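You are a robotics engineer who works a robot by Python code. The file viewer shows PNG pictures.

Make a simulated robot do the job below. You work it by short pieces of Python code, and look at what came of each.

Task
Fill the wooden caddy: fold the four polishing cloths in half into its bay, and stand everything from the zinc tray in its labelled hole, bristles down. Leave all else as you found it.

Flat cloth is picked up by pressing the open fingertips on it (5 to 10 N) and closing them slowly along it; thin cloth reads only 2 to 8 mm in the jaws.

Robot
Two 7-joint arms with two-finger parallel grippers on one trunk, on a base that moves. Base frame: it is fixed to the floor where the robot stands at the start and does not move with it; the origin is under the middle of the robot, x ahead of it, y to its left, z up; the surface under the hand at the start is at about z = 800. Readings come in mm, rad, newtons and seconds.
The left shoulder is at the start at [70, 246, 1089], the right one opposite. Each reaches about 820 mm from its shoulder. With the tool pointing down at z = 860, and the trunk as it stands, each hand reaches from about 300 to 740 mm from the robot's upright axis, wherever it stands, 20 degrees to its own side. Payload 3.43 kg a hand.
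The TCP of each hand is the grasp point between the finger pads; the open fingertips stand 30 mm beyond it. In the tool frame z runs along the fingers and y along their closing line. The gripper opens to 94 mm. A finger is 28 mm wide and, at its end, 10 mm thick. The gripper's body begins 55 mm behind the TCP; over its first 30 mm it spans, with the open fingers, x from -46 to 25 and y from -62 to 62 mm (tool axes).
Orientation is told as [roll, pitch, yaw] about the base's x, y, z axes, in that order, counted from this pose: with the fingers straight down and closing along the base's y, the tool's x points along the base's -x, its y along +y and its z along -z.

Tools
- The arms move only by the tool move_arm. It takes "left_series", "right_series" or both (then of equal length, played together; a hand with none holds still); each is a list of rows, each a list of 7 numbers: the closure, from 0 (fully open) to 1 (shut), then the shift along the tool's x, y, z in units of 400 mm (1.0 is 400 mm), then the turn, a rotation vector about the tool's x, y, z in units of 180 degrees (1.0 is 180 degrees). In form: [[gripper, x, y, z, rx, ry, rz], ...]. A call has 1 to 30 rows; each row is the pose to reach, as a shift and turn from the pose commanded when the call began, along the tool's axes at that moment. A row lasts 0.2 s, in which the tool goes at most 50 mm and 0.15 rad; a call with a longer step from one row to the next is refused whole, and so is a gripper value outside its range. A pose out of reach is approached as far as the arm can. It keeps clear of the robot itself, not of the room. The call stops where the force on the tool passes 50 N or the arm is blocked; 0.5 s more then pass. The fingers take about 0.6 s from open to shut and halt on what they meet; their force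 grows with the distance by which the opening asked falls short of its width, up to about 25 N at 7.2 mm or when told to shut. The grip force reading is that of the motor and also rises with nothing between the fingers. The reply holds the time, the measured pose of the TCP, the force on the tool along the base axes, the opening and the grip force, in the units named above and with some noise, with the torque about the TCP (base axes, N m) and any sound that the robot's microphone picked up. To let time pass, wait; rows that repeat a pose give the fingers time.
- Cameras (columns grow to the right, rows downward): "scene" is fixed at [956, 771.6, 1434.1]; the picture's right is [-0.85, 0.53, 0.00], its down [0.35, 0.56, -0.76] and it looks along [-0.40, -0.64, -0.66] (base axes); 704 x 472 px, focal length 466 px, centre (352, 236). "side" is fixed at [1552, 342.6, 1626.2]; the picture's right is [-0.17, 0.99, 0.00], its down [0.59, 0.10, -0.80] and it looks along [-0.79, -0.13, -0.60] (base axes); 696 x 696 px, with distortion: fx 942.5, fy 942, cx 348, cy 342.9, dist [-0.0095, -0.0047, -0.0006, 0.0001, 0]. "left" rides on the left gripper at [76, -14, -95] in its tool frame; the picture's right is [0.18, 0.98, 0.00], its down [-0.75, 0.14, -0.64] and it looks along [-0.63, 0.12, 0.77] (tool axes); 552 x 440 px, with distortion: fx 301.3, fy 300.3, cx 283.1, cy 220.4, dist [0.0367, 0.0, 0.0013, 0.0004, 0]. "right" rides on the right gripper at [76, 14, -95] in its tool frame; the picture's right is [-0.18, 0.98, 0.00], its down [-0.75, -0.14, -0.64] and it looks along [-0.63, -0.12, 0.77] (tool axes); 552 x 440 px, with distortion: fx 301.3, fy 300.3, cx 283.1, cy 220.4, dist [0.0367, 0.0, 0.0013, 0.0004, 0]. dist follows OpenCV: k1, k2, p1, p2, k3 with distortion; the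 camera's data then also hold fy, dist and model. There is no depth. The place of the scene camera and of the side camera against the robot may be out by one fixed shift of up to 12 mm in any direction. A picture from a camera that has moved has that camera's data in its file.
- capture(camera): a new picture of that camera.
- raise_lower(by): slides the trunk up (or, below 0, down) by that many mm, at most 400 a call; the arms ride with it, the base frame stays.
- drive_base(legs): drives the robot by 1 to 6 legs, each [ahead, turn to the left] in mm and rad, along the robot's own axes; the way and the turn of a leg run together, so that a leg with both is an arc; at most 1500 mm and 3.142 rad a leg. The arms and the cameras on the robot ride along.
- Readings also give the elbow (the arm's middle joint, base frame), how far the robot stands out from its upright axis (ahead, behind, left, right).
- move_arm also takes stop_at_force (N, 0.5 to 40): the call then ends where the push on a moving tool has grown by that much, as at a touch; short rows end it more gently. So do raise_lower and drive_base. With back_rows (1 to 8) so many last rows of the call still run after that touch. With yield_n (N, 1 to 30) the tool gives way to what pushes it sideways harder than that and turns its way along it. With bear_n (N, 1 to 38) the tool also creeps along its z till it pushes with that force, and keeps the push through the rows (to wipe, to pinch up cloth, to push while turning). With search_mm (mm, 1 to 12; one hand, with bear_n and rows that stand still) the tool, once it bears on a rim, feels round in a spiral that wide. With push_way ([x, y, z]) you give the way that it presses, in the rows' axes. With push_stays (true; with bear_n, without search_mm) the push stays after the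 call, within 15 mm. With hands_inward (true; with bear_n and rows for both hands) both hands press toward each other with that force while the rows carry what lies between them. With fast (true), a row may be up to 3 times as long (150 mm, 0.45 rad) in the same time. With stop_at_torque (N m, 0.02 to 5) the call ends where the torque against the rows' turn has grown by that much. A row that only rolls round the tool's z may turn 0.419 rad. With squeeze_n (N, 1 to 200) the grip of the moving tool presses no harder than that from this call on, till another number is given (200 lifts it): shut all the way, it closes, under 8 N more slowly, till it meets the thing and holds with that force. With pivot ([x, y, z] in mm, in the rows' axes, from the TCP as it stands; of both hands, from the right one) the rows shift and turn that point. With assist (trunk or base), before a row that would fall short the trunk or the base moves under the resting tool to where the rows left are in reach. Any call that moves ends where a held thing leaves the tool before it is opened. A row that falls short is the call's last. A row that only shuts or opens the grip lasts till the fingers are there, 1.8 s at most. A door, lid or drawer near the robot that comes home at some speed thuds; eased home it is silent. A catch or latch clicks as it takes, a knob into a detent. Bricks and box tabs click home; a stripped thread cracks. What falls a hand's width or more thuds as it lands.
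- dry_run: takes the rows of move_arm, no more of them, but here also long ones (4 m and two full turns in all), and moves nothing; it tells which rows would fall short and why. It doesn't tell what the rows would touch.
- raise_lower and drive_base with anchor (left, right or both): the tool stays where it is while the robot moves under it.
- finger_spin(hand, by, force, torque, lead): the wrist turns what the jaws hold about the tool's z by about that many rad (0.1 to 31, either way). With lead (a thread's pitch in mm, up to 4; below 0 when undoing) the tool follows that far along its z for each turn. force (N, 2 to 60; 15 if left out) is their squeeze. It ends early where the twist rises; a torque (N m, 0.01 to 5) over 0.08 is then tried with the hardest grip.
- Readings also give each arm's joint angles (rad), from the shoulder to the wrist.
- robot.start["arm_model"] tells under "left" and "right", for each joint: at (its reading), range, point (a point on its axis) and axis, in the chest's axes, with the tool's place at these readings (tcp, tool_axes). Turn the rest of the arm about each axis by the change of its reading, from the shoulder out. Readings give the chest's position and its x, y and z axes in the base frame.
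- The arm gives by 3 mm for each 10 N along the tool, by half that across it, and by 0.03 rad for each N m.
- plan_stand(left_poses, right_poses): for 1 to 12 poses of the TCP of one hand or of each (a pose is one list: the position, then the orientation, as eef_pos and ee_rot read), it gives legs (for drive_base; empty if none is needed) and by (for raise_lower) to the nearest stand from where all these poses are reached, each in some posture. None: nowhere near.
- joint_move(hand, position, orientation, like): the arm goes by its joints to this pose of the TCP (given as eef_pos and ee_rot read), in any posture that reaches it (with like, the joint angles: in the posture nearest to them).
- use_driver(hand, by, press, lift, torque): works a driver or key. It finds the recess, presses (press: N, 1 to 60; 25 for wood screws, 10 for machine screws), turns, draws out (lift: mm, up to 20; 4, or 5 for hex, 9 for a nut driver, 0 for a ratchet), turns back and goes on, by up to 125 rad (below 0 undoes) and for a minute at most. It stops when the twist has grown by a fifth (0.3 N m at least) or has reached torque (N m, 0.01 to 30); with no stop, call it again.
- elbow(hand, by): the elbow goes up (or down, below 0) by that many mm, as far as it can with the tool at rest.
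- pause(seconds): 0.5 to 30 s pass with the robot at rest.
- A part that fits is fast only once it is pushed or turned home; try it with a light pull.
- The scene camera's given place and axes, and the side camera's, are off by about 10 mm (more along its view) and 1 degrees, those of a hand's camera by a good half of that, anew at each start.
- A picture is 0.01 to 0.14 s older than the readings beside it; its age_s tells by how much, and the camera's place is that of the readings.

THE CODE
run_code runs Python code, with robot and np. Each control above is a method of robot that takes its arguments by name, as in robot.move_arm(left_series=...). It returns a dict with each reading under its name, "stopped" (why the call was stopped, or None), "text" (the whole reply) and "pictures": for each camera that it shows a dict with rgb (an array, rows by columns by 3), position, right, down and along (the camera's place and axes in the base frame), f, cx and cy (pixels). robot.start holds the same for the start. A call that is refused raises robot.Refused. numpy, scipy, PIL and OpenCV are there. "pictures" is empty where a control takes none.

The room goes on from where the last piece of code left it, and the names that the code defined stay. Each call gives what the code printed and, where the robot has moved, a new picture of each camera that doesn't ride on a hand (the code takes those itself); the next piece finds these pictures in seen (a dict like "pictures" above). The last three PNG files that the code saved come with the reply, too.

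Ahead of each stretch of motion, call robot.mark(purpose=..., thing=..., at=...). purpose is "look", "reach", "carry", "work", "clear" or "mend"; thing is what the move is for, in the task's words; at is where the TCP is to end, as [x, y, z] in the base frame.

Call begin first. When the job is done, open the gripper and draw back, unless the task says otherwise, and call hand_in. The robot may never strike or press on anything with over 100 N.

Request:
begin()

```text
The code runs in /workdir/runs/start0.
time: 0.0
left_eef_pos: [495.5, 317.0, 1016.6]
left_ee_rot: [0.002, 0.002, -0.002]
left_wrist_force: [0.0, 0.0, 0.0]
left_moment: [0.0, 0.0, 0.0]
left_opening: 93.9
left_grasp_force: 0.1
left_joint angles: [2.634, 0.838, 0.527, 1.751, -0.473, -1.644, 0.984]
left_elbow: [192.0, 451.0, 1256.0]
right_eef_pos: [538.1, -179.3, 1093.6]
right_ee_rot: [0.003, 0.0, -0.007]
right_wrist_force: [0.0, 0.0, 0.0]
right_moment: [0.0, 0.0, 0.0]
right_opening: 93.9
right_grasp_force: 0.0
right_joint angles: [2.723, 0.028, 0.215, 1.429, 0.346, -1.557, 0.681]
right_elbow: [214.0, -248.0, 1342.0]
trunk travel left (down, up): [-669.0, 171.0]
robot x, y, heading: [-1.8, -2.3, -0.001]
stands out: [600.0, 270.0, 530.0, 310.0]
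chest position: [0.2, 0.2, 1089.4]
chest axes: [[1.0, 0.0, -0.0002], [0.0, 1.0, -0.0002], [0.0002, 0.0002, 1.0]]
at 0 s; pictures: scene, side
```

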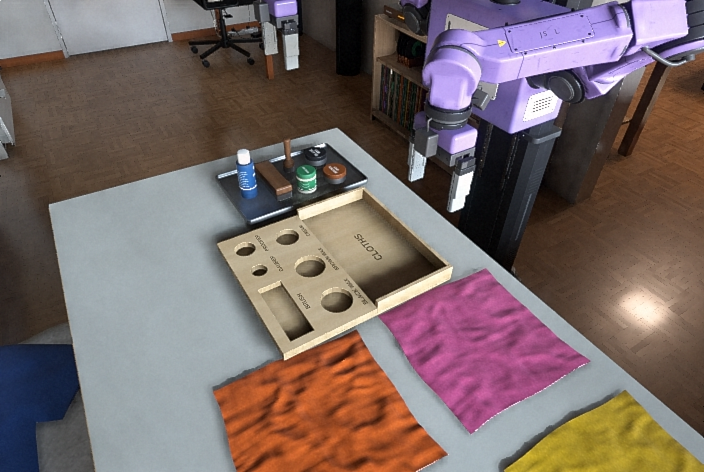

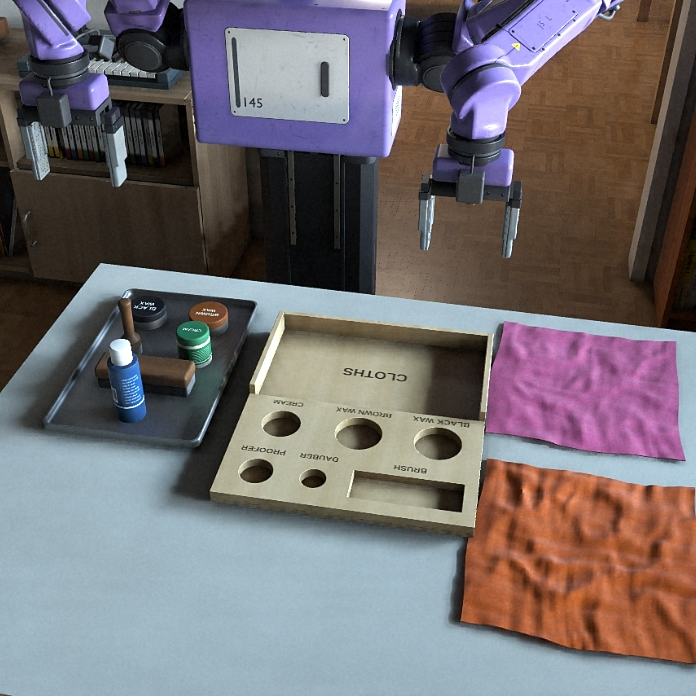

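```python
import numpy as np, cv2, json
from PIL import Image
print(robot.start.keys())
print(robot.start['text'] if 'text' in robot.start else '')
print(robot.start['arm_model'])
P0={}
for c in ['scene','side','left','right']:
    r=robot.capture(camera=c)
    p=r['pictures'][c]; P0[c]=p
    print(c,{k:v for k,v in p.items() if k!='rgb'})
    Image.fromarray(p['rgb']).save(f'{c}0.png')
import os; print(os.getcwd(), os.listdir('.'))
```

```text
dict_keys(['stopped', 'text', 'time', 'left_eef_pos', 'left_ee_rot', 'left_wrist_force', 'left_moment', 'left_opening', 'left_grasp_force', 'left_joint angles', 'left_elbow', 'right_eef_pos', 'right_ee_rot', 'right_wrist_force', 'right_moment', 'right_opening', 'right_grasp_force', 'right_joint angles', 'right_elbow', 'trunk travel left (down, up)', 'robot x, y, heading', 'stands out', 'chest position', 'chest axes', 'pictures', 'arm_model'])
time: 0.0
left_eef_pos: [495.5, 317.0, 1016.6]
left_ee_rot: [0.002, 0.002, -0.002]
left_wrist_force: [0.0, 0.0, 0.0]
left_moment: [0.0, 0.0, 0.0]
left_opening: 93.9
left_grasp_force: 0.1
left_joint angles: [2.634, 0.838, 0.527, 1.751, -0.473, -1.644, 0.984]
left_elbow: [192.0, 451.0, 1256.0]
right_eef_pos: [538.1, -179.3, 1093.6]
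right_ee_rot: [0.003, 0.0, -0.007]
right_wrist_force: [0.0, 0.0, 0.0]
right_moment: [0.0, 0.0, 0.0]
right_opening: 93.9
right_grasp_force: 0.0
right_joint angles: [2.723, 0.028, 0.215, 1.429, 0.346, -1.557, 0.681]
right_elbow: [214.0, -248.0, 1342.0]
trunk travel left (down, up): [-669.0, 171.0]
robot x, y, heading: [-1.8, -2.3, -0.001]
stands out: [600.0, 270.0, 530.0, 310.0]
chest position: [0.2, 0.2, 1089.4]
chest axes: [[1.0, 0.0, -0.0002], [0.0, 1.0, -0.0002], [0.0002, 0.0002, 1.0]]
{'left': {'at': [2.63388, 0.83741, 0.52674, 1.74969, -0.47229, -1.6448, 0.98506], 'range': [[-1.15192, 2.96706], [-0.40143, 2.56563], [-2.56563, 2.56563], [0.03491, 2.51327], [-2.86234, 2.86234], [-2.86234, 2.86234], [-3.00197, 3.00197]], 'point': [[69.8, 176.9, 0.1], [69.8, 246.1, 0.1], [98.1, 310.6, 50.9], [191.8, 451.2, 166.7], [298.7, 421.5, 162.3], [495.3, 316.1, 117.6], [495.2, 316.3, 62.6]], 'axis': [[0.0, -1.0, -0.0002], [-0.8739, -0.0001, 0.4861], [-0.3254, -0.7429, -0.5851], [0.1271, 0.5788, -0.8055], [-0.8641, 0.4633, 0.1965], [-0.722, -0.4789, 0.4993], [0.0006, -0.0028, 1.0]], 'slides': [False, False, False, False, False, False, False], 'tcp': [495.2, 316.7, -72.4], 'tool_axes': [[-1.0, 0.0016, 0.0006], [0.0016, 1.0, 0.0028], [-0.0006, 0.0028, -1.0]]}, 'right': {'at': [2.72306, 0.0274, 0.2152, 1.4303, 0.34645, -1.55648, 0.6805], 'range': [[-1.15192, 2.96706], [-0.40143, 2.56563], [-2.56563, 2.56563], [0.03491, 2.51327], [-2.86234, 2.86234], [-2.86234, 2.86234], [-3.00197, 3.00197]], 'point': [[69.8, -177.3, 0.0], [69.8, -246.5, 0.0], [105.1, -248.9, 79.4], [213.9, -248.1, 252.9], [323.1, -227.6, 253.6], [537.6, -180.4, 194.5], [537.6, -180.2, 139.5]], 'axis': [[0.0, -1.0, -0.0002], [0.9138, 0.0001, -0.4062], [0.406, -0.0275, 0.9134], [-0.1843, 0.9766, 0.1113], [0.9431, 0.2075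, -0.2596], [0.5405, -0.6748, -0.5025], [0.0005, 0.0039, -1.0]], 'slides': [False, False, False, False, False, False, False], 'tcp': [537.7, -179.6, 4.5], 'tool_axes': [[-1.0, 0.0067, -0.0005], [0.0067, 1.0, 0.0039], [0.0005, 0.0039, -1.0]]}}
scene {'position': array([ 956. ,  771.6, 1434.1]), 'right': array([-0.8481,  0.5299,  0.    ]), 'down': array([ 0.3471,  0.5556, -0.7556]), 'along': array([-0.4003, -0.6408, -0.6551]), 'f': 466.1, 'cx': 352.0, 'cy': 236.0, 'age_s': 0.087}
side {'position': array([1552. ,  342.6, 1626.2]), 'right': array([-0.1661,  0.9861,  0.    ]), 'down': array([ 0.5914,  0.0996, -0.8002]), 'along': array([-0.7891, -0.1329, -0.5997]), 'f': 942.5, 'cx': 348.0, 'cy': 342.9, 'fy': 942.0, 'dist': array([-0.0095, -0.0047, -0.0006,  0.0001,  0.    ]), 'model': 'radial', 'age_s': 0.079}
left {'position': array([ 420. ,  302. , 1111.1]), 'right': array([-0.1836,  0.983 ,  0.003 ]), 'down': array([0.7551, 0.1391, 0.6407]), 'along': array([ 0.6294,  0.1199, -0.7678]), 'f': 301.3, 'cx': 283.1, 'cy': 220.4, 'fy': 300.3, 'dist': array([0.0367, 0.    , 0.0013, 0.0004, 0.    ]), 'model': 'radial', 'age_s': 0.018}
right {'position': array([ 462.1, -163.1, 1188.3]), 'right': array([0.1897, 0.9818, 0.0036]), 'down': array([ 0.7533, -0.1479,  0.6408]), 'along': array([ 0.6298, -0.1188, -0.7676]), 'f': 301.3, 'cx': 283.1, 'cy': 220.4, 'fy': 300.3, 'dist': array([0.0367, 0.    , 0.0013, 0.0004, 0.    ]), 'model': 'radial', 'age_s': 0.038}
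/workdir/runs/start0 ['now.json', '.link', 'left0.png', '.new', '.mark', 'side0.png', '.shown', 'right0.png', 'scene0.png', 'printed.txt', 'pics']
at 0 s; pictures: side0.png, left0.png, right0.png
```

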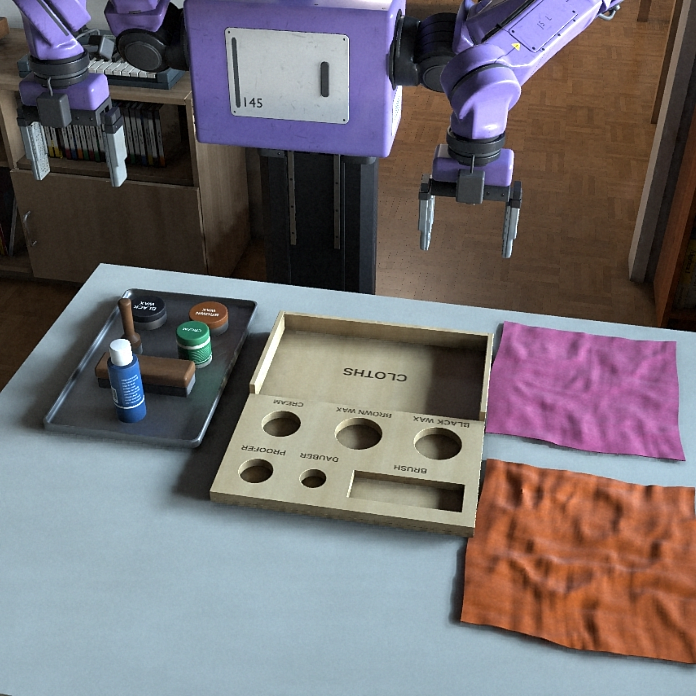

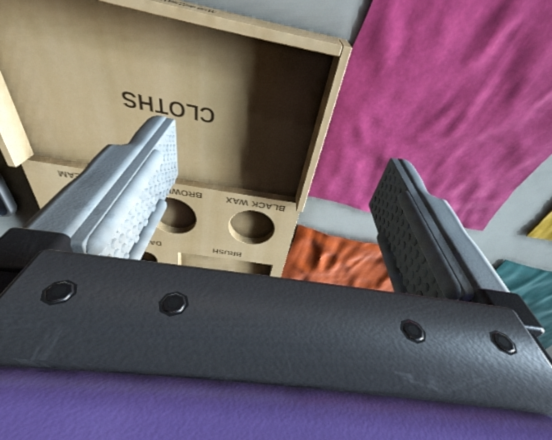

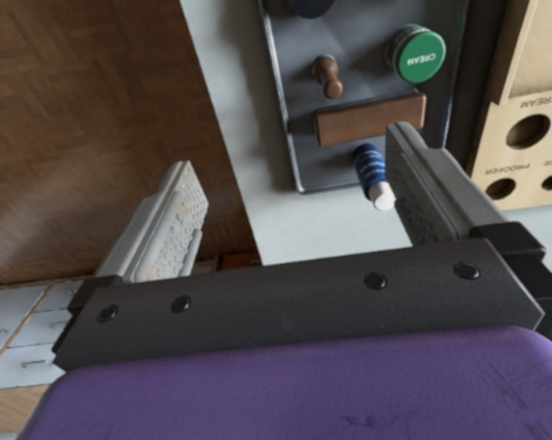

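```python
from scipy.spatial.transform import Rotation as Rot
from scipy.optimize import least_squares
def KD(p):
    K=np.array([[p['f'],0,p['cx']],[0,p.get('fy',p['f']),p['cy']],[0,0,1.]])
    d=np.array(p.get('dist',np.zeros(5)),float)
    return K,d
def Rc(p):
    R=np.array([p['right'],p['down'],p['along']],float)
    u,s,vt=np.linalg.svd(R); return u@vt
def proj(p,X):
    X=np.atleast_2d(np.array(X,float)); K,d=KD(p)
    Xc=(X-p['position'])@Rc(p).T
    uv,_=cv2.projectPoints(Xc.reshape(-1,1,3),np.zeros(3),np.zeros(3),K,d)
    return uv.reshape(-1,2)
def ray(p,uv):
    K,d=KD(p)
    uv=np.array(uv,float).reshape(-1,1,2)
    n=cv2.undistortPoints(uv,K,d).reshape(-1,2)
    v=np.c_[n,np.ones(len(n))]@Rc(p)
    return v/np.linalg.norm(v,axis=1,keepdims=True)
def onz(p,uv,z):
    v=ray(p,uv); t=(z-p['position'][2])/v[:,2]
    X=p['position']+v*t[:,None]
    return X[0] if np.ndim(uv)==1 else X
def tri(obs):
    A=np.zeros((3,3));b=np.zeros(3)
    for p,uv in obs:
        v=ray(p,uv)[0]; M=np.eye(3)-np.outer(v,v); A+=M; b+=M@p['position']
    X=np.linalg.solve(A,b)
    return X,[np.round(proj(p,X)[0]-np.array(uv),1) for p,uv in obs]
def crop(p,box,s,name,grid=20,pts=None):
    x0,y0,x1,y1=box
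    im=p['rgb'][y0:y1,x0:x1]
    im=cv2.resize(im,None,fx=s,fy=s,interpolation=cv2.INTER_CUBIC).copy()
    if grid:
        for x in range((x0//grid+1)*grid,x1,grid):
            X=int((x-x0+0.5)*s); cv2.line(im,(X,0),(X,8),(255,255,0),1); cv2.putText(im,str(x),(X-12,20),cv2.FONT_HERSHEY_SIMPLEX,0.4,(255,255,0),1)
        for y in range((y0//grid+1)*grid,y1,grid):
            Y=int((y-y0+0.5)*s); cv2.line(im,(0,Y),(8,Y),(255,255,0),1); cv2.putText(im,str(y),(10,Y+4),cv2.FONT_HERSHEY_SIMPLEX,0.4,(255,255,0),1)
    if pts is not None:
        for u,v in pts:
            cv2.circle(im,(int(round((u-x0+0.5)*s)),int(round((v-y0+0.5)*s))),2,(255,0,0),-1)
    Image.fromarray(im).save(name)
crop(P0['side'],(30,270,270,460),5,'a.png')
crop(P0['scene'],(200,125,380,240),6,'b.png')
crop(P0['side'],(195,295,510,545),4,'c.png')
```

```text
at 0 s; pictures: a.png, b.png, c.png
```

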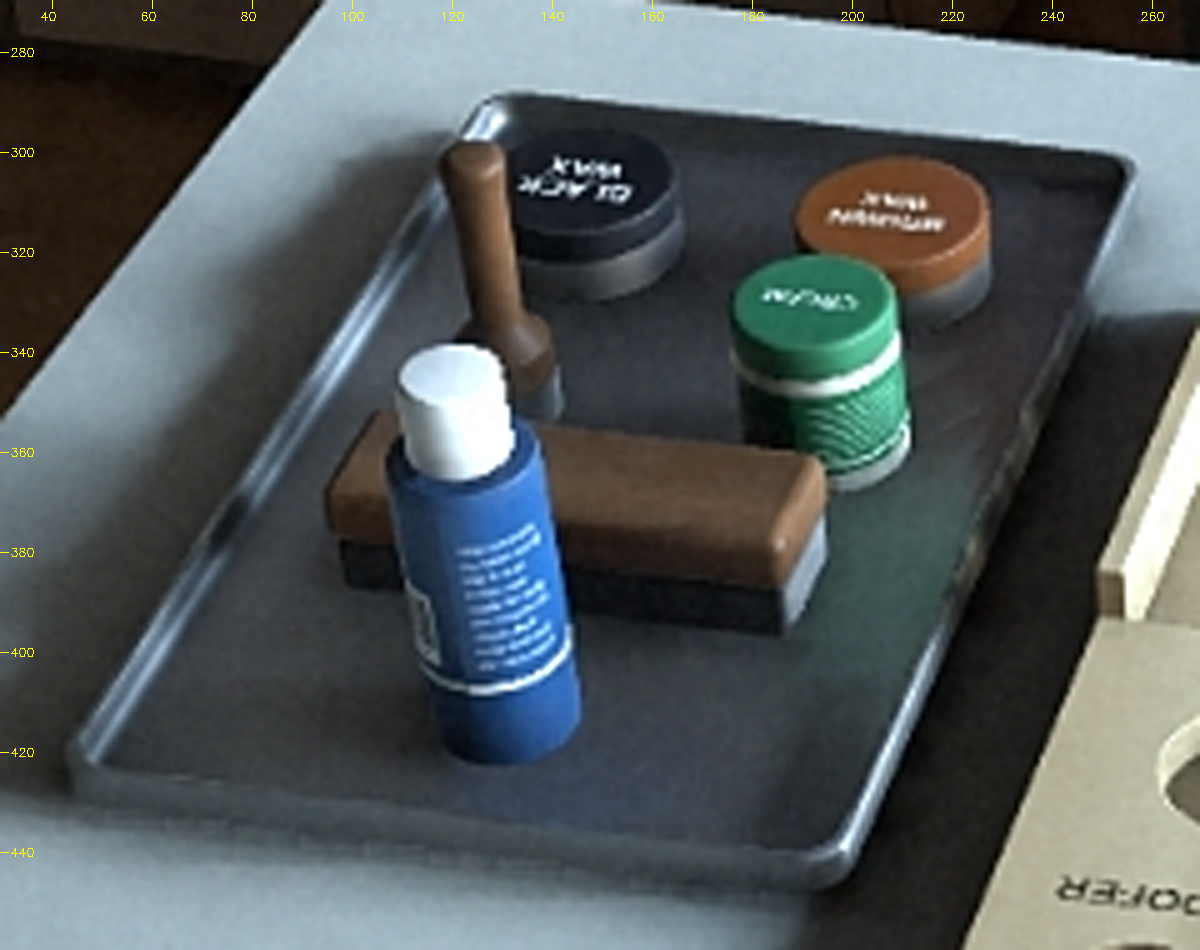

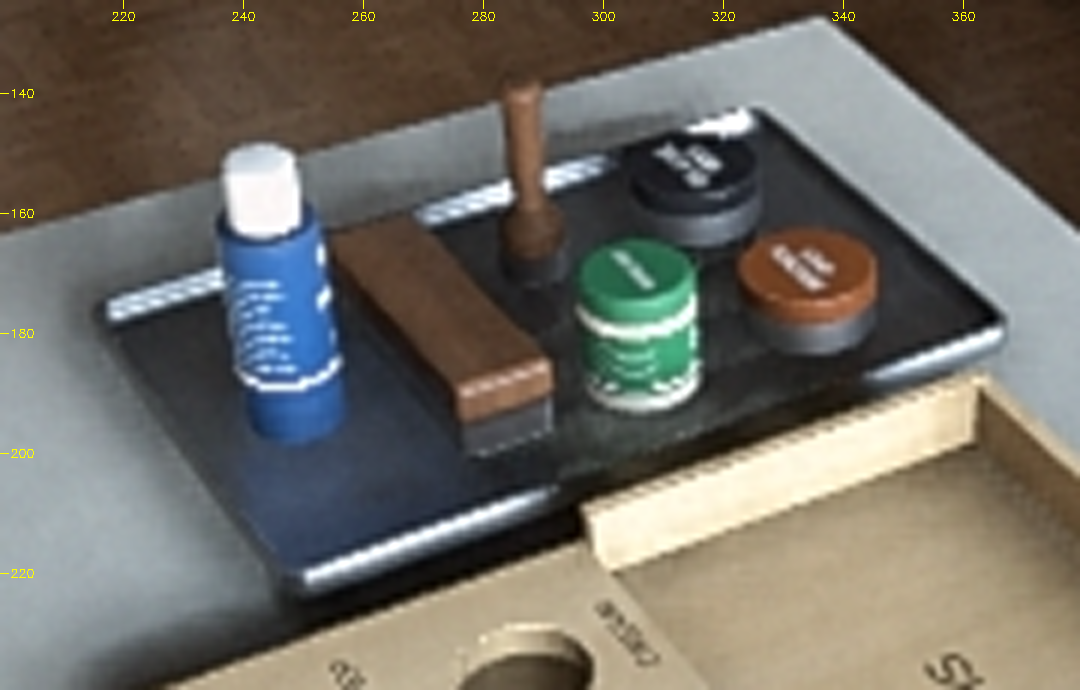

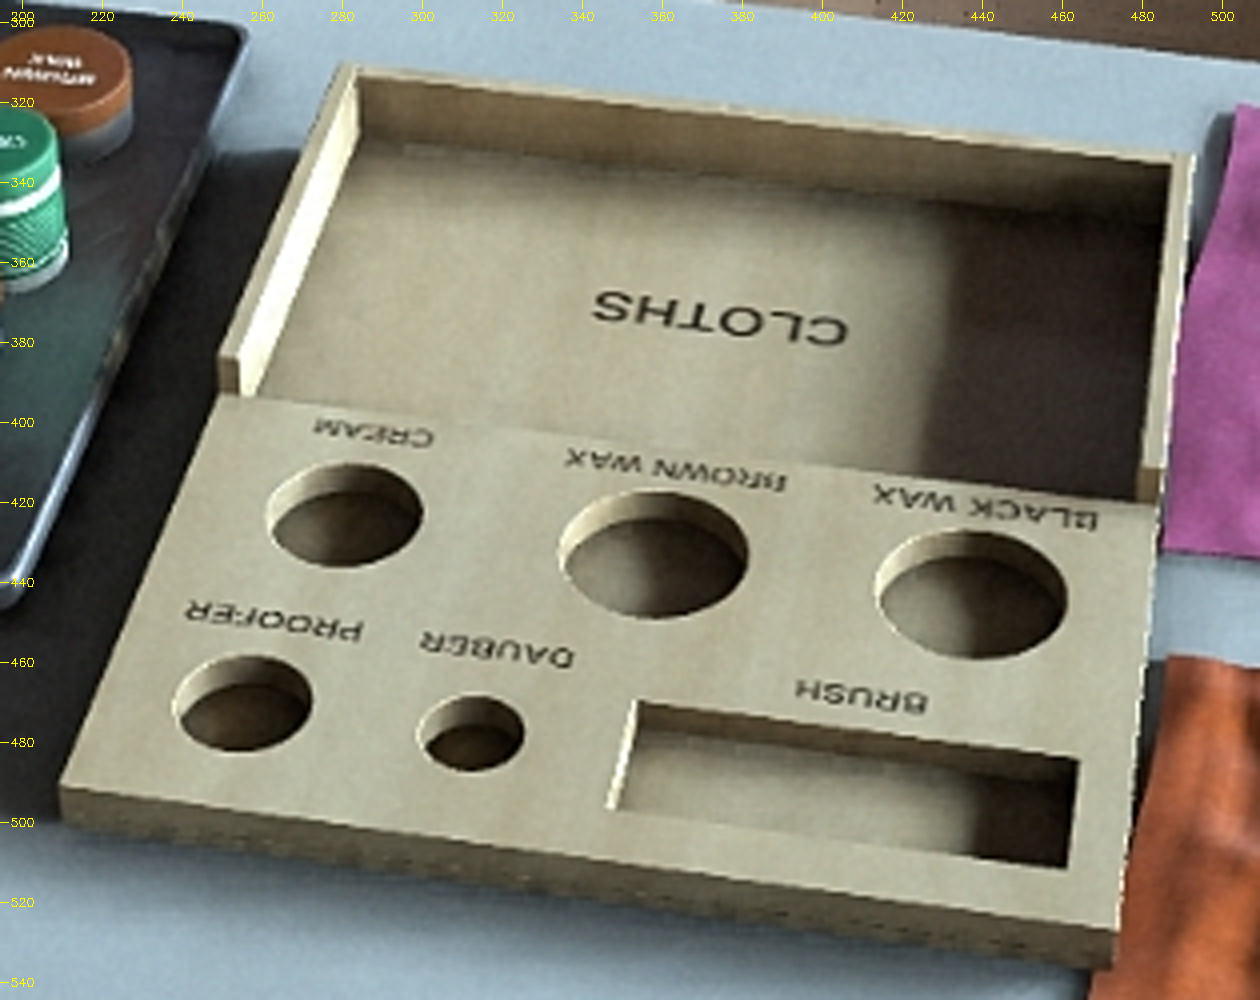

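```python
def cap(c,n=1):
    ims=[]
    for i in range(n):
        p=robot.capture(camera=c)['pictures'][c]; ims.append(p['rgb'].astype(float))
    p=dict(p); p['rgb']=np.clip(np.mean(ims,0),0,255).round().astype(np.uint8)
    for k in ['position','right','down','along']: p[k]=np.array(p[k],float)
    return p
for c in P0: P0[c]=cap(c,4)
crop(P0['scene'],(205,175,465,370),5,'a.png')
crop(P0['left'],(0,0,400,290),3,'b.png')
crop(P0['right'],(240,0,552,260),4,'c.png')
```

```text
at 0 s; pictures: a.png, b.png, c.png
```

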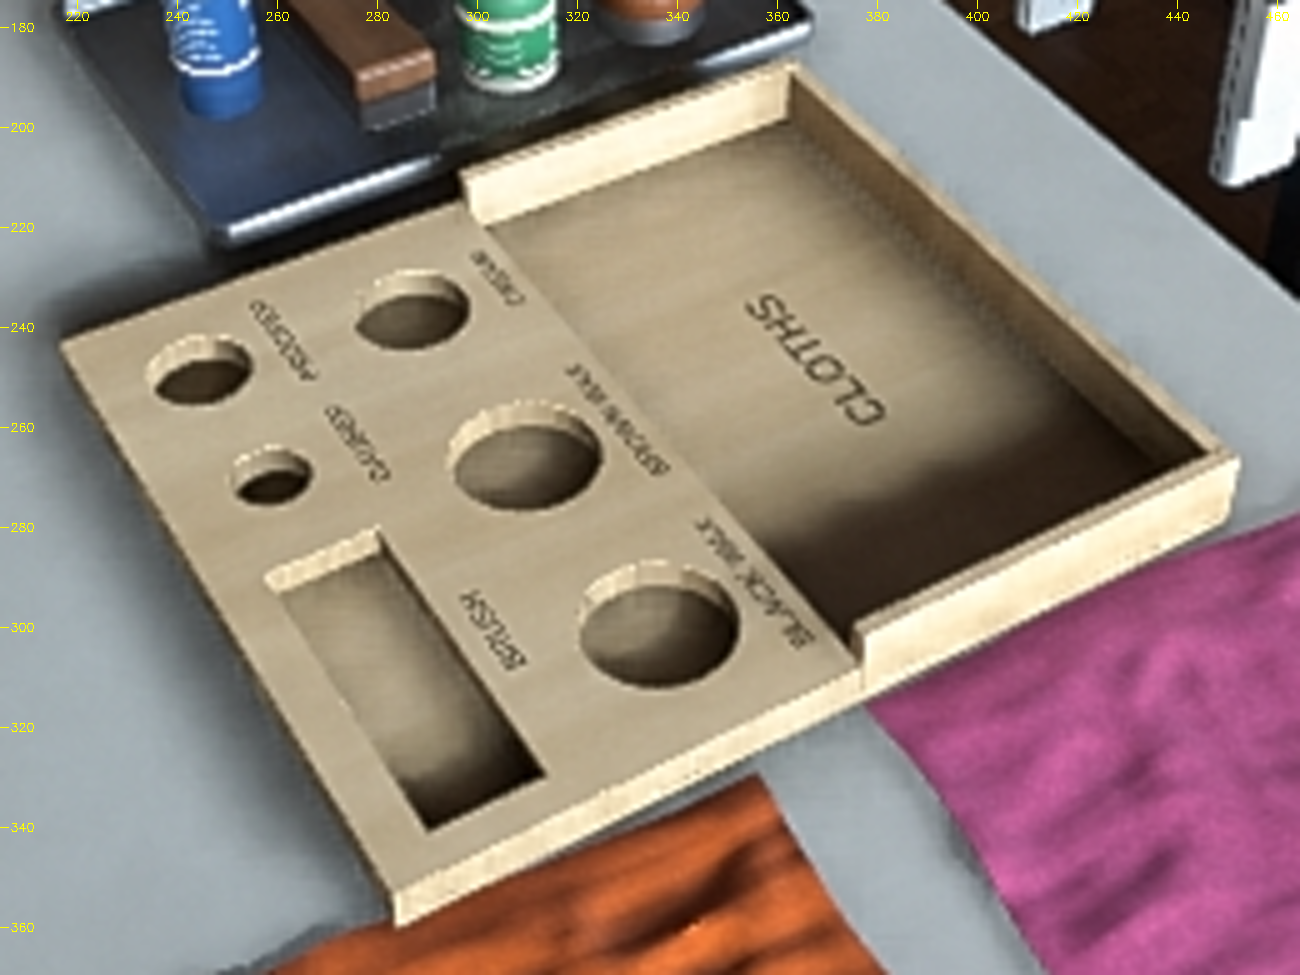

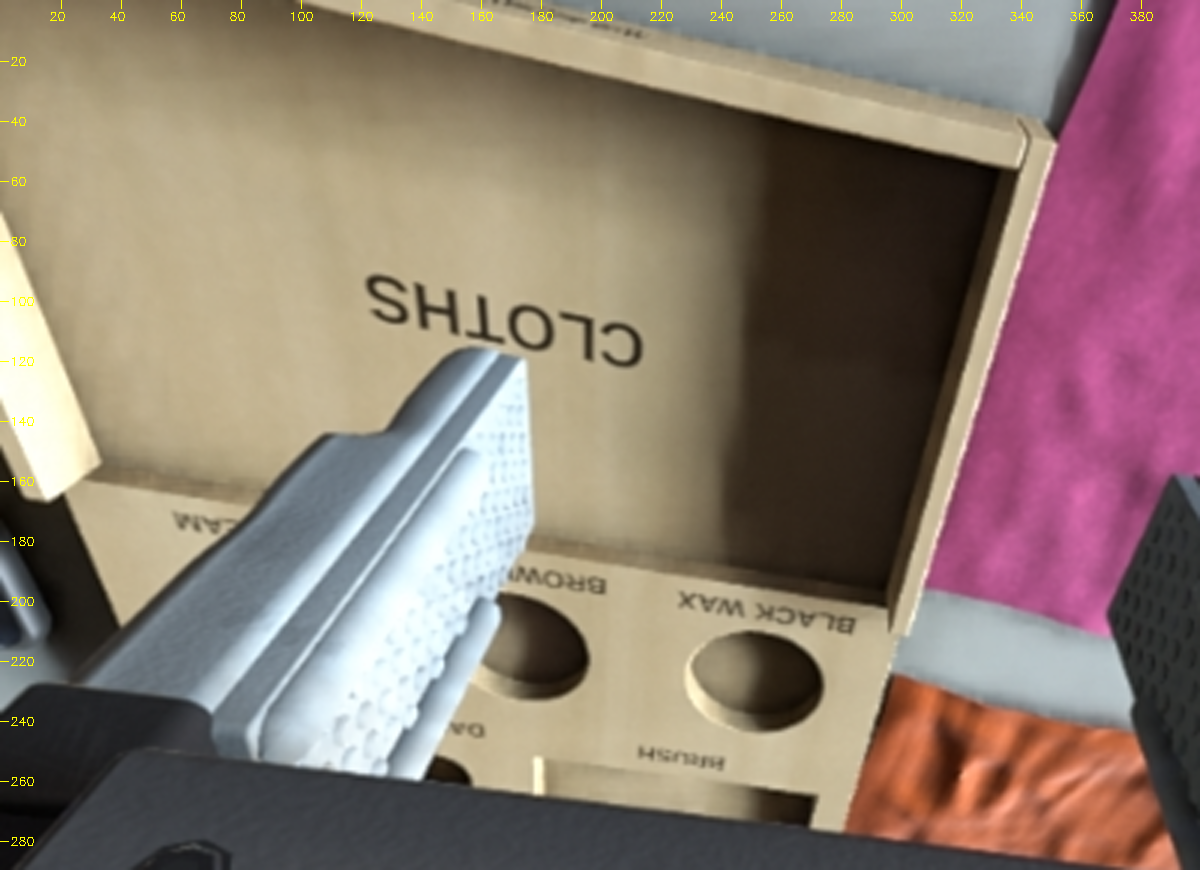

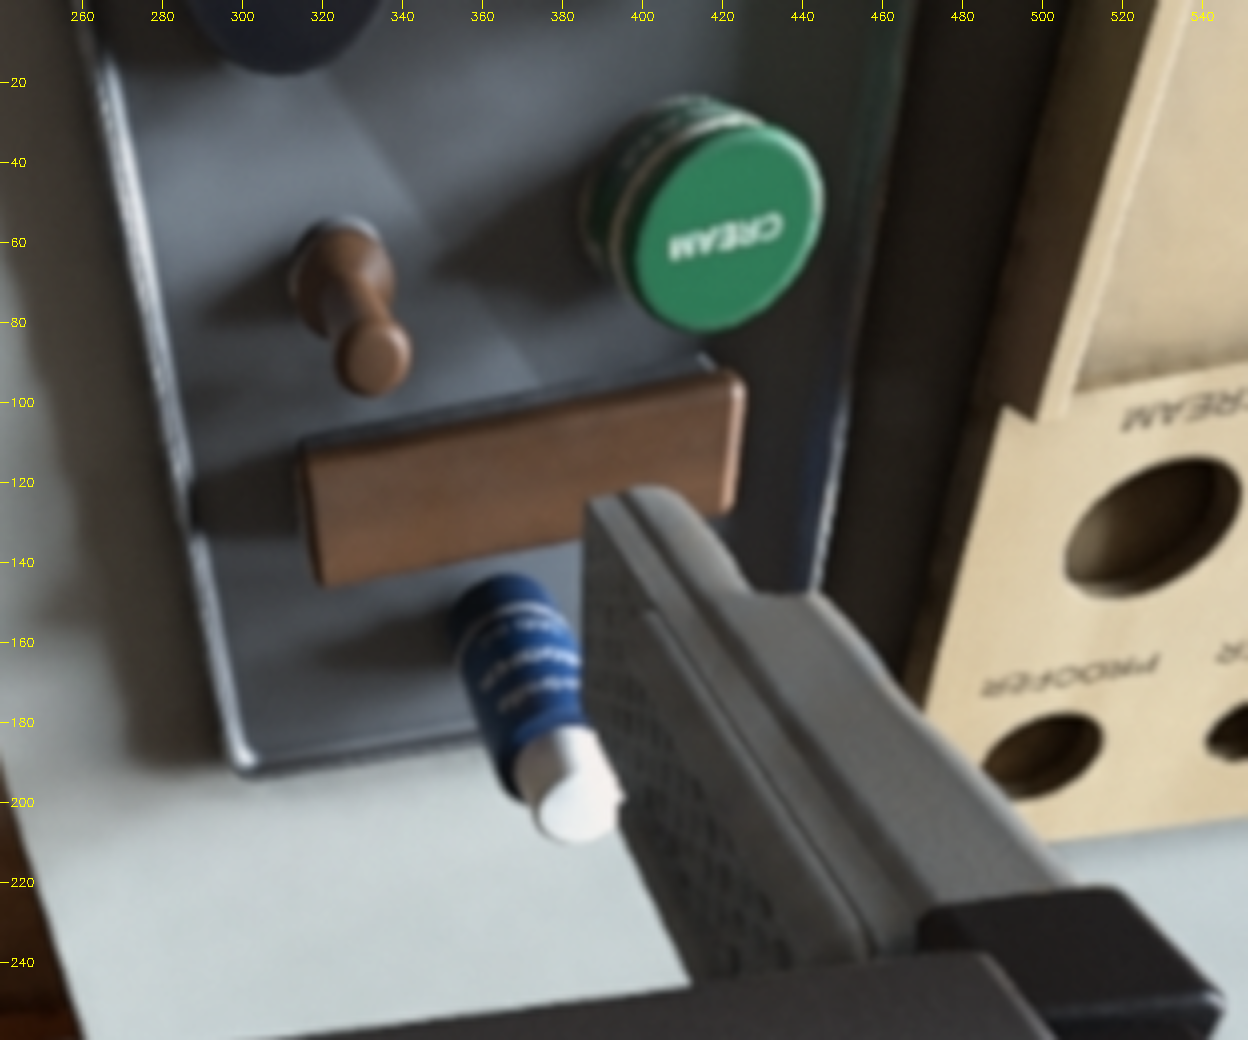

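```python
def px(box0,s,X,Y): return (box0[0]+X/s-0.5, box0[1]+Y/s-0.5)
sd=lambda X,Y:px((195,295),4,X,Y); sc=lambda X,Y:px((205,175),5,X,Y); lf=lambda X,Y:px((0,0),3,X,Y); rt=lambda X,Y:px((240,0),4,X,Y)
sd2=lambda X,Y:px((30,270),5,X,Y); sc2=lambda X,Y:px((200,125),6,X,Y)
OB={
'w00':{'side':sd(340,63),'scene':sc(795,60)},
'w01':{'side':sd(1193,157),'scene':sc(1240,459),'left':lf(1056,143)},
'd10':{'side':sd(60,785),'scene':sc(60,345)},
'd11':{'side':sd(1120,931),'scene':sc(395,895)},
's00':{'side':sd(637,701),'scene':sc(379,527),'left':lf(535,757)},
's01':{'side':sd(1079,760),'scene':sc(546,775),'left':lf(817,795)},
's11':{'side':sd(1067,869),'scene':sc(428,831)},
's10':{'side':sd(606,808),'scene':sc(264,577)},
'hcream':{'side':sd(345,514),'scene':sc(412,309),'right':rt(1153,528)},
'hbrown':{'side':sd(654,554),'scene':sc(524,455)},
'hblack':{'side':sd(971,594),'scene':sc(658,624),'left':lf(754,681)},
'hproof':{'side':sd(243,702),'scene':sc(199,370),'right':rt(1043,756)},
'hdaub':{'side':sd(471,733),'scene':sc(271,475)},
'tcream':{'side':sd2(814,301),'scene':sc2(636,269),'right':rt(728,227)},
'tbrown':{'side':sd2(894,208),'scene':sc2(808,266)},
'tblack':{'side':sd2(585,180),'scene':sc2(694,165)},
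'tdaub':{'side':sd2(472,156),'scene':sc2(522,88),'right':rt(375,360)},
'tproof':{'side':sd2(450,372),'scene':sc2(260,163),'right':rt(578,806)},
'pink00':{'side':(504.5,321),'scene':(486,268)},
'pink01':{'side':(676,341),'scene':(590,362)},
'pink11':{'side':(685,460),'scene':(471,433)},
'or00':{'side':(486.5,459),'scene':sc(759,772)},
'or10':{'side':(461,621),'scene':(213,389)},
'tab00':{'side':(100.5,263.5),'scene':sc2(820,15)},
}
for k,o in OB.items():
    X,e=tri([(P0[c],uv) for c,uv in o.items()])
    print(k,np.round(X,1),e)
```

```text
w00 [483.   65.4 851. ] [array([1.4, 5. ]), array([ 0.8, -3.3])]
w01 [466.8 361.6 837.3] [array([-3.5,  3. ]), array([ 7.9, -1.1]), array([-7.7, 11.3])]
d10 [819.9  57.6 831.4] [array([1. , 2.6]), array([ 0.4, -1.6])]
d11 [823.1 362.1 834.5] [array([-0.4, -0.6]), array([-0.1,  0.5])]
s00 [749.  211.8 820.2] [array([-2.1,  3.5]), array([4.8, 0.8]), array([-2.9,  4.3])]
s01 [751.2 343.9 821.1] [array([-2.7,  2.7]), array([5.7, 1.6]), array([-2.9,  4.2])]
s11 [803.9 346.2 835.5] [array([-0.1, -0.2]), array([-0. ,  0.1])]
s10 [802.2 214.9 832.6] [array([0.8, 1.7]), array([ 0.3, -1.2])]
hcream [684.6 107.3 823. ] [array([-1.9,  3.5]), array([ 4.4, -1. ]), array([-0.8,  4.7])]
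hbrown [698.  212.4 836.4] [array([0.8, 2.1]), array([ 0.3, -1.5])]
hblack [685.3 305.7 819.9] [array([-2.8,  3.4]), array([6. , 0.8]), array([-3.1,  4.9])]
hproof [771.   96.9 822.6] [array([-1. ,  3.4]), array([ 4.6, -0.7]), array([-1.2,  4.5])]
hdaub [780.4 170.9 833.9] [array([0.7, 1.7]), array([ 0.3, -1.2])]
tcream [559.8 -43.6 859.5] [array([-1.6,  4.7]), array([ 4.2, -2.2]), array([-0.8,  6.7])]
tbrown [498.6 -35.4 847.8] [array([1.5, 5.4]), array([ 0.8, -3.4])]
tblack [ 498.5 -128.   846.4] [array([1.5, 5.6]), array([ 0.7, -3.4])]
tdaub [ 561.  -134.2  895.9] [array([-0.2,  6.1]), array([ 3.6, -3. ]), array([-0.8,  6. ])]
tproof [683.3 -91.2 919.5] [array([-0.3,  5.9]), array([ 3.8, -2. ]), array([-0.7,  4.8])]
pink00 [421.4 383.3 830.4] [array([1. , 2.7]), array([ 0.5, -2.2])]
pink01 [445.  618.8 843.2] [array([0.7, 1.4]), array([ 0.2, -1.5])]
pink11 [667.  606.  830.3] [array([-1.4, -1.9]), array([-0.2,  2.2])]
or00 [697.3 370.9 819.8] [array([0.1, 0.2]), array([ 0. , -0.2])]
or10 [935.6 354.7 818. ] [array([-2. , -3.2]), array([-0.8,  2.7])]
tab00 [ 364.1 -255.1  820.7] [array([1.3, 5.6]), array([ 0.7, -3.3])]
at 0 s; pictures: none, as the robot has not moved
```

```python
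R0=np.diag([-1.,1,-1])
def Rtool(rpy): return Rot.from_euler('xyz',rpy).as_matrix()@R0
S=robot.start
def tool2base(hand,r,pts):
    return np.array(r[hand+'_eef_pos'])+np.atleast_2d(pts)@Rtool(r[hand+'_ee_rot']).T
tips=np.array([[sx*14,sy*yy,30] for sx in(-1,1) for sy in(-1,1) for yy in(47,57)],float)
def multi(items,name):
    ims=[]
    for p,box,s,pts in items:
        crop(p,box,s,'tmp.png',grid=10,pts=pts); ims.append(np.array(Image.open('tmp.png')))
    H=max(i.shape[0] for i in ims)
    Image.fromarray(np.hstack([np.pad(i,((0,H-i.shape[0]),(0,4),(0,0))) for i in ims])).save(name)
    os.remove('tmp.png')
TL=tool2base('left',S,tips);TR=tool2base('right',S,tips)
multi([(P0['side'],(405,170,535,270),6,proj(P0['side'],TL)),(P0['side'],(10,100,140,200),6,proj(P0['side'],TR))],'a.png')
multi([(P0['scene'],(395,130,490,225),8,proj(P0['scene'],TL)),(P0['scene'],(245,5,320,85),8,proj(P0['scene'],TR))],'b.png')
multi([(P0['left'],(120,100,200,200),5,proj(P0['left'],TL)),(P0['left'],(355,140,435,240),5,proj(P0['left'],TL)),(P0['right'],(145,145,225,245),5,proj(P0['right'],TR)),(P0['right'],(370,105,450,205),5,proj(P0['right'],TR))],'c.png')
```

```text
at 0 s; pictures: a.png, b.png, c.png
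```

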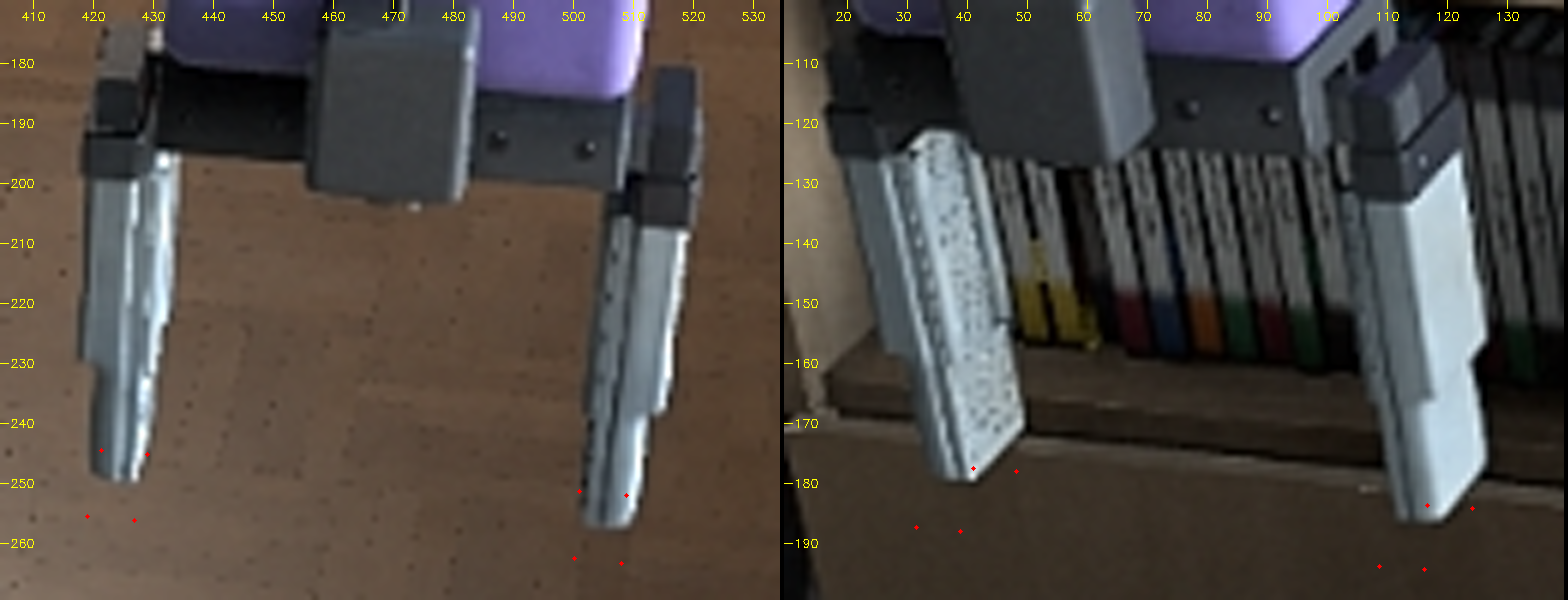

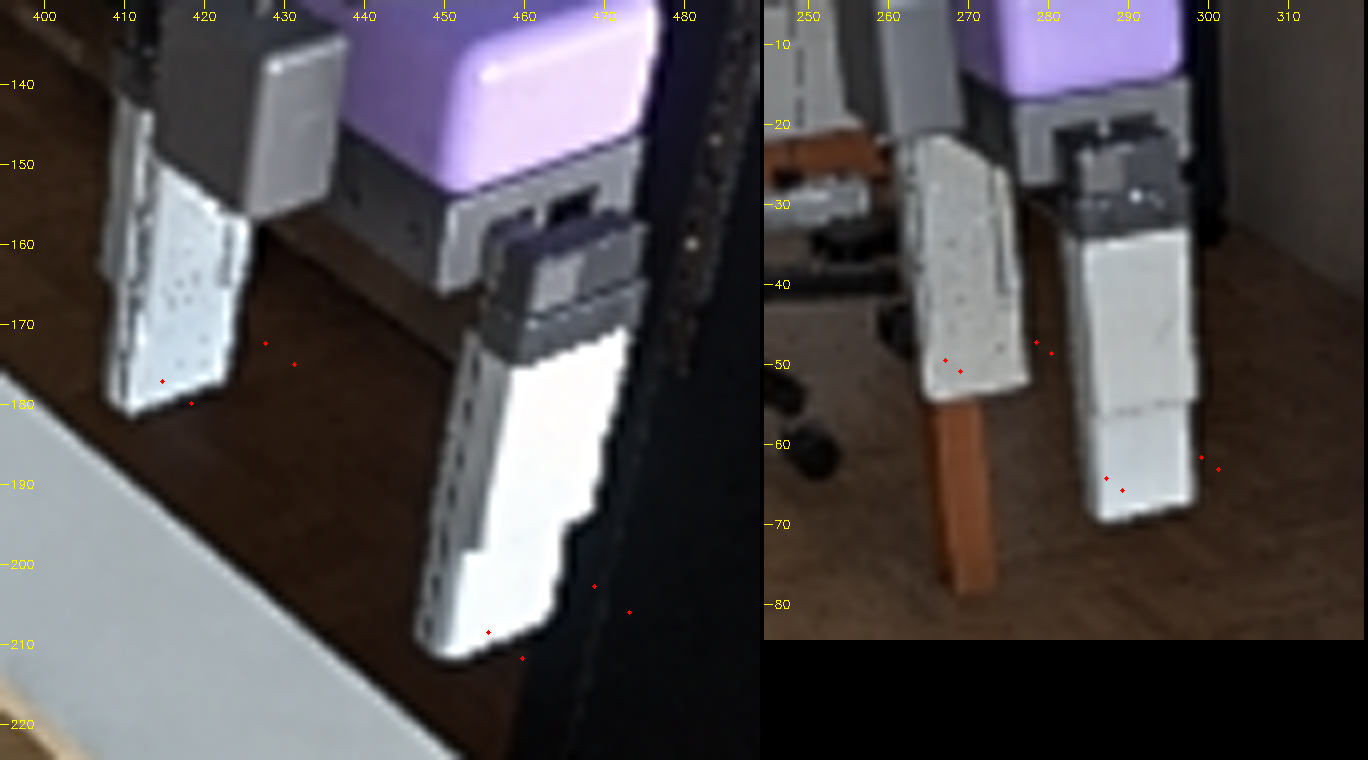

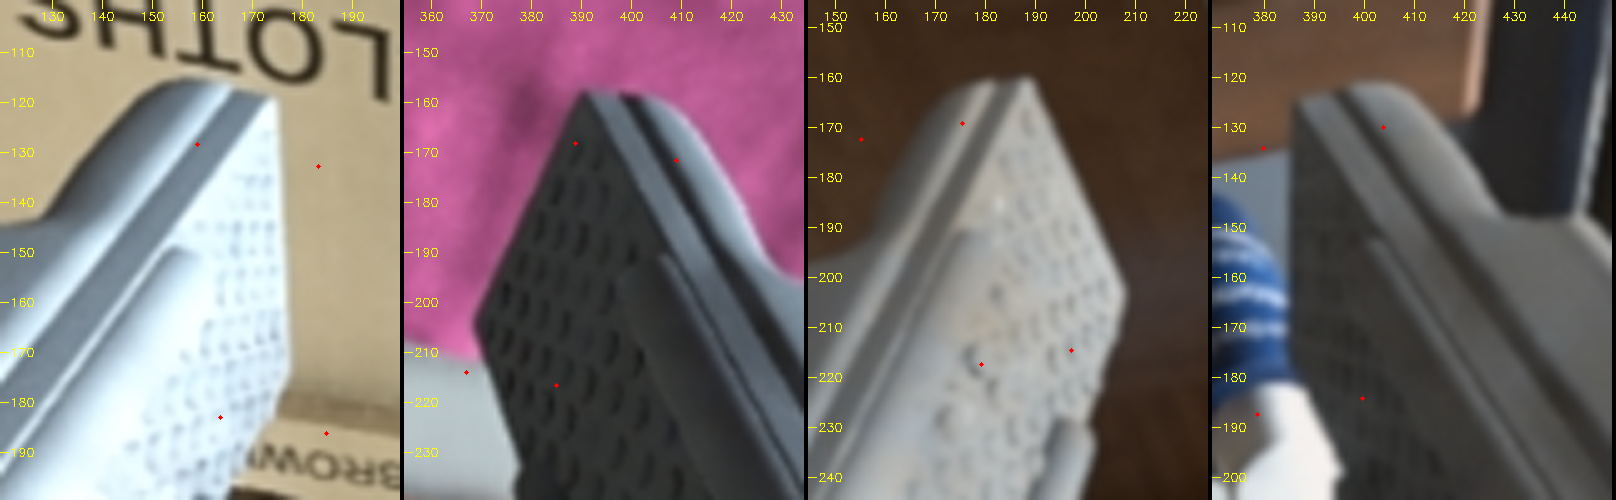

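```python
def cap(c,n=1):
    ims=[];ps=[]
    for i in range(n):
        r=robot.capture(camera=c); p=r['pictures'][c]; ims.append(p['rgb'].astype(float)); ps.append(p)
    p=dict(p); p['rgb']=np.clip(np.mean(ims,0),0,255).round().astype(np.uint8)
    for k in ['position','right','down','along']: p[k]=np.mean([np.array(q[k],float) for q in ps],0)
    p['cam']=c
    return p
for c in P0: P0[c]['cam']=c
# correction in camera frame: rotation vector (3), shift (3)
CAL={c:np.zeros(6) for c in P0}
def fix(p,cal=None):
    d=(CAL if cal is None else cal)[p['cam']]
    R=Rc(p); q=dict(p)
    q['position']=p['position']+d[3:]@R
    R2=Rot.from_rotvec(d[:3]).as_matrix().T@R
    q['right'],q['down'],q['along']=R2
    return q
def fproj(p,X):
    X=np.atleast_2d(X); R=np.array([p['right'],p['down'],p['along']])
    c=(X-p['position'])@R.T; x=c[:,0]/c[:,2]; y=c[:,1]/c[:,2]
    k1,k2,p1,p2,k3=p.get('dist',np.zeros(5)); r2=x*x+y*y; g=1+k1*r2+k2*r2*r2+k3*r2**3
    return np.c_[p['f']*(x*g+2*p1*x*y+p2*(r2+2*x*x))+p['cx'], p.get('fy',p['f'])*(y*g+p1*(r2+2*y*y)+2*p2*x*y)+p['cy']]
VIEWS=dict(P0)
tL=lambda x,y:tool2base('left',S,[x,y,30])[0]; tR=lambda x,y:tool2base('right',S,[x,y,30])[0]
KNOWN=[('side',tL(-14,-47),(427.3,249.7),1),('side',tL(-14,47),(501.8,257.2),1),('side',tR(-14,-47),(41,179.7),1),('side',tR(14,-47),(49.7,170.8),1),('side',tR(-14,47),(111.7,186.2),1),
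('scene',tL(-14,-47),(410.5,181.6),1),('scene',tL(14,-47),(423,177.5),1),('scene',tL(-14,47),(446.8,209.5),1.5),('scene',tR(-14,-47),(265,54.8),1),('scene',tR(14,-47),(277.8,52.5),1)]
# fingertip corners in hand cameras, in nominal camera frame
NOM={'left':dict(position=np.array([76,-14,-95.])),'right':dict(position=np.array([76,14,-95.]))}
for h in NOM:
    Rt=Rtool(S[h+'_ee_rot']); p=S['pictures'].get(h,P0[h]); q=dict(P0[h])
    q['position']=(P0[h]['position']-np.array(S[h+'_eef_pos']))@Rt
    for k in ['right','down','along']: q[k]=P0[h][k]@Rt
    print(h,q['position'],q['right'],q['down'],q['along'])
    q['position']=NOM[h]['position']; VIEWS['tool_'+h]=q
KNOWN+=[('tool_left',np.array([14,-47,30.]),(174.5,119.1),1.5),('tool_left',np.array([-14,-47,30.]),(177.7,173.9),1.5),('tool_left',np.array([14,47,30.]),(391.1,157.7),1.5),('tool_left',np.array([-14,47,30.]),(368.3,204.5),1.5),
('tool_right',np.array([14,-47,30.]),(188.7,159.9),1.5),('tool_right',np.array([-14,-47,30.]),(208.3,202.7),1.5),('tool_right',np.array([14,47,30.]),(385.7,124.7),1.5),('tool_right',np.array([-14,47,30.]),(384.7,180.5),3)]
PLANES={'deck':['d10','d11','s00','s01','s11','s10','hcream','hbrown','hblack','hproof','hdaub'],'wall':['w00','w01'],'table':['tab00']}
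def BA(verbose=True,zt=(800,5)):
    global CAL,PT
    names=list(OB); cams=['scene','side','left','right']
    X0=[tri([(fix(VIEWS[c]),uv) for c,uv in OB[k].items()])[0] for k in names]
    def res(x,det=False):
        cal={c:x[6*i:6*i+6] for i,c in enumerate(cams)}
        V={k:fix(v,cal) for k,v in VIEWS.items()}
        X=dict(zip(names,x[24:].reshape(-1,3))); r=[]; D={}
        for k in names:
            for c,uv in OB[k].items():
                e=fproj(V[c],X[k])[0]-uv; D[k,c]=e; r+=list(e/(1.5 if k[:2] in('pi','or','ye','te') else 0.6))
        for i,(c,Xk,uv,s) in enumerate(KNOWN):
            e=fproj(V[c],Xk)[0]-uv; D['K%d'%i,c]=e; r+=list(e/s)
        for pl,ks in PLANES.items():
            z=np.array([X[k][2] for k in ks]); r+=list((z-z.mean())/0.3)
        r.append((np.mean([X[k][2] for k in PLANES['table']])-zt[0])/zt[1])
        for c in cams:
            s=1 if c in('scene','side') else 0.55
            r+=list(cal[c][:3]/(0.012*s))+list(cal[c][3:]/(np.array([8,8,14.])*s))
        return (cal,X,D) if det else np.array(r)
    s=least_squares(res,np.r_[np.concatenate([CAL[c] for c in cams]),np.ravel(X0)],x_scale='jac',loss='soft_l1',f_scale=2)
    CAL,PT,D=res(s.x,True)
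    if verbose:
        for c in cams: print(c,np.round(np.degrees(CAL[c][:3]),2),np.round(CAL[c][3:],1))
        for k in names: print(k,np.round(PT[k],1),{c:np.round(D[k,c],1).tolist() for c in OB[k]})
        print([(k[1],np.round(v,1).tolist()) for k,v in D.items() if k[0][0]=='K'])
BA()
```

```text
left [ 75.65869795 -14.96224198 -94.37898462] [ 1.85571260e-01  9.82634127e-01 -6.63597368e-04] [-0.75353738  0.14189406 -0.64192585] [-0.63069328  0.11962524  0.76678093]
right [ 76.11153708  15.95163652 -94.6525711 ] [-1.82822808e-01  9.83110211e-01 -6.50676719e-04] [-0.75431684 -0.14070028 -0.64122499] [-0.63061616 -0.11669081  0.76725338]
scene [ 0.22  0.77 -0.33] [ -0.5   4.8 -27. ]
side [-0.17  0.05 -0.35] [-2.2  4.3 -0.6]
left [-0.59 -0.42 -0.18] [1.3 2.6 5.9]
right [-0.27 -0.41 -0.07] [-1.5  4.4 -5.4]
w00 [463.4  57.1 834.3] {'side': [0.2, -0.0], 'scene': [-0.3, -0.5]}
w01 [466.8 365.8 834.4] {'side': [0.2, -0.0], 'scene': [-0.5, 0.2], 'left': [0.0, -0.2]}
d10 [816.   53.7 818.7] {'side': [0.0, 0.1], 'scene': [0.1, -0.1]}
d11 [818.2 363.6 818.6] {'side': [0.0, -0.3], 'scene': [-0.2, 0.1]}
s00 [751.7 214.7 818.6] {'side': [0.2, -0.2], 'scene': [-0.0, 0.5], 'left': [-0.4, 0.0]}
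s01 [753.7 347.2 818.7] {'side': [-0.1, 0.1], 'scene': [0.1, 0.0], 'left': [0.1, -0.0]}
s11 [797.6 347.  818.7] {'side': [-0.1, -0.0], 'scene': [0.0, 0.1]}
s10 [797.2 213.1 818.6] {'side': [0.2, 0.2], 'scene': [-0.1, -0.6]}
hcream [685.7 108.9 818.7] {'side': [-0.3, 0.1], 'scene': [-0.0, 0.2], 'right': [0.1, -0.2]}
hbrown [686.9 208.9 818.7] {'side': [-0.2, 0.1], 'scene': [0.2, 0.2]}
hblack [687.  309.  818.5] {'side': [0.0, -0.3], 'scene': [0.1, -0.1], 'left': [0.0, 0.4]}
hproof [773.5  98.2 818.7] {'side': [0.1, 0.2], 'scene': [0.6, 0.0], 'right': [-0.2, 0.2]}
hdaub [774.1 167.9 818.7] {'side': [-0.1, 0.0], 'scene': [0.2, 0.2]}
tcream [558.3 -43.7 854.9] {'side': [-0.1, -0.2], 'scene': [0.3, 0.4], 'right': [-0.0, 0.1]}
tbrown [480.1 -45.9 831.2] {'side': [0.0, 0.2], 'scene': [0.1, -0.3]}
tblack [ 481.  -140.   830.5] {'side': [0.0, 0.1], 'scene': [0.0, -0.1]}
tdaub [ 559.9 -136.   892.6] {'side': [0.3, 0.2], 'scene': [-0.3, -0.5], 'right': [-0.1, -0.0]}
tproof [684.8 -92.1 917.4] {'side': [-0.1, 0.1], 'scene': [0.1, -0.2], 'right': [0.1, -0.0]}
pink00 [386.  382.3 801.8] {'side': [-0.1, -0.2], 'scene': [-0.1, 0.3]}
pink01 [398.4 630.1 804.8] {'side': [0.3, 0.6], 'scene': [0.2, -0.7]}
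pink11 [646.5 615.7 802.2] {'side': [-0.2, -0.3], 'scene': [-0.1, 0.4]}
or00 [684.3 371.6 798.9] {'side': [-0.1, -0.3], 'scene': [-0.1, 0.4]}
or10 [935.4 357.6 803.7] {'side': [-0.6, -1.0], 'scene': [-0.3, 1.9]}
tab00 [ 340.  -271.8  801.8] {'side': [-0.1, -0.3], 'scene': [-0.1, 0.6]}
[('side', [0.9, 0.8]), ('side', [-0.2, 0.1]), ('side', [-0.3, 0.2]), ('side', [0.3, -0.7]), ('side', [-1.2, -0.1]), ('scene', [-0.0, -0.3]), ('scene', [-0.1, -0.8]), ('scene', [-1.1, -0.6]), ('scene', [1.0, -0.2]), ('scene', [-0.6, -0.1]), ('tool_left', [1.0, -0.8]), ('tool_left', [0.7, 1.5]), ('tool_left', [-0.6, -1.2]), ('tool_left', [-0.7, 0.6]), ('tool_right', [-0.2, -0.6]), ('tool_right', [0.1, 1.5]), ('tool_right', [0.5, 0.1]), ('tool_right', [-0.4, -3.2])]
at 0 s; pictures: none, as the robot has not moved
```

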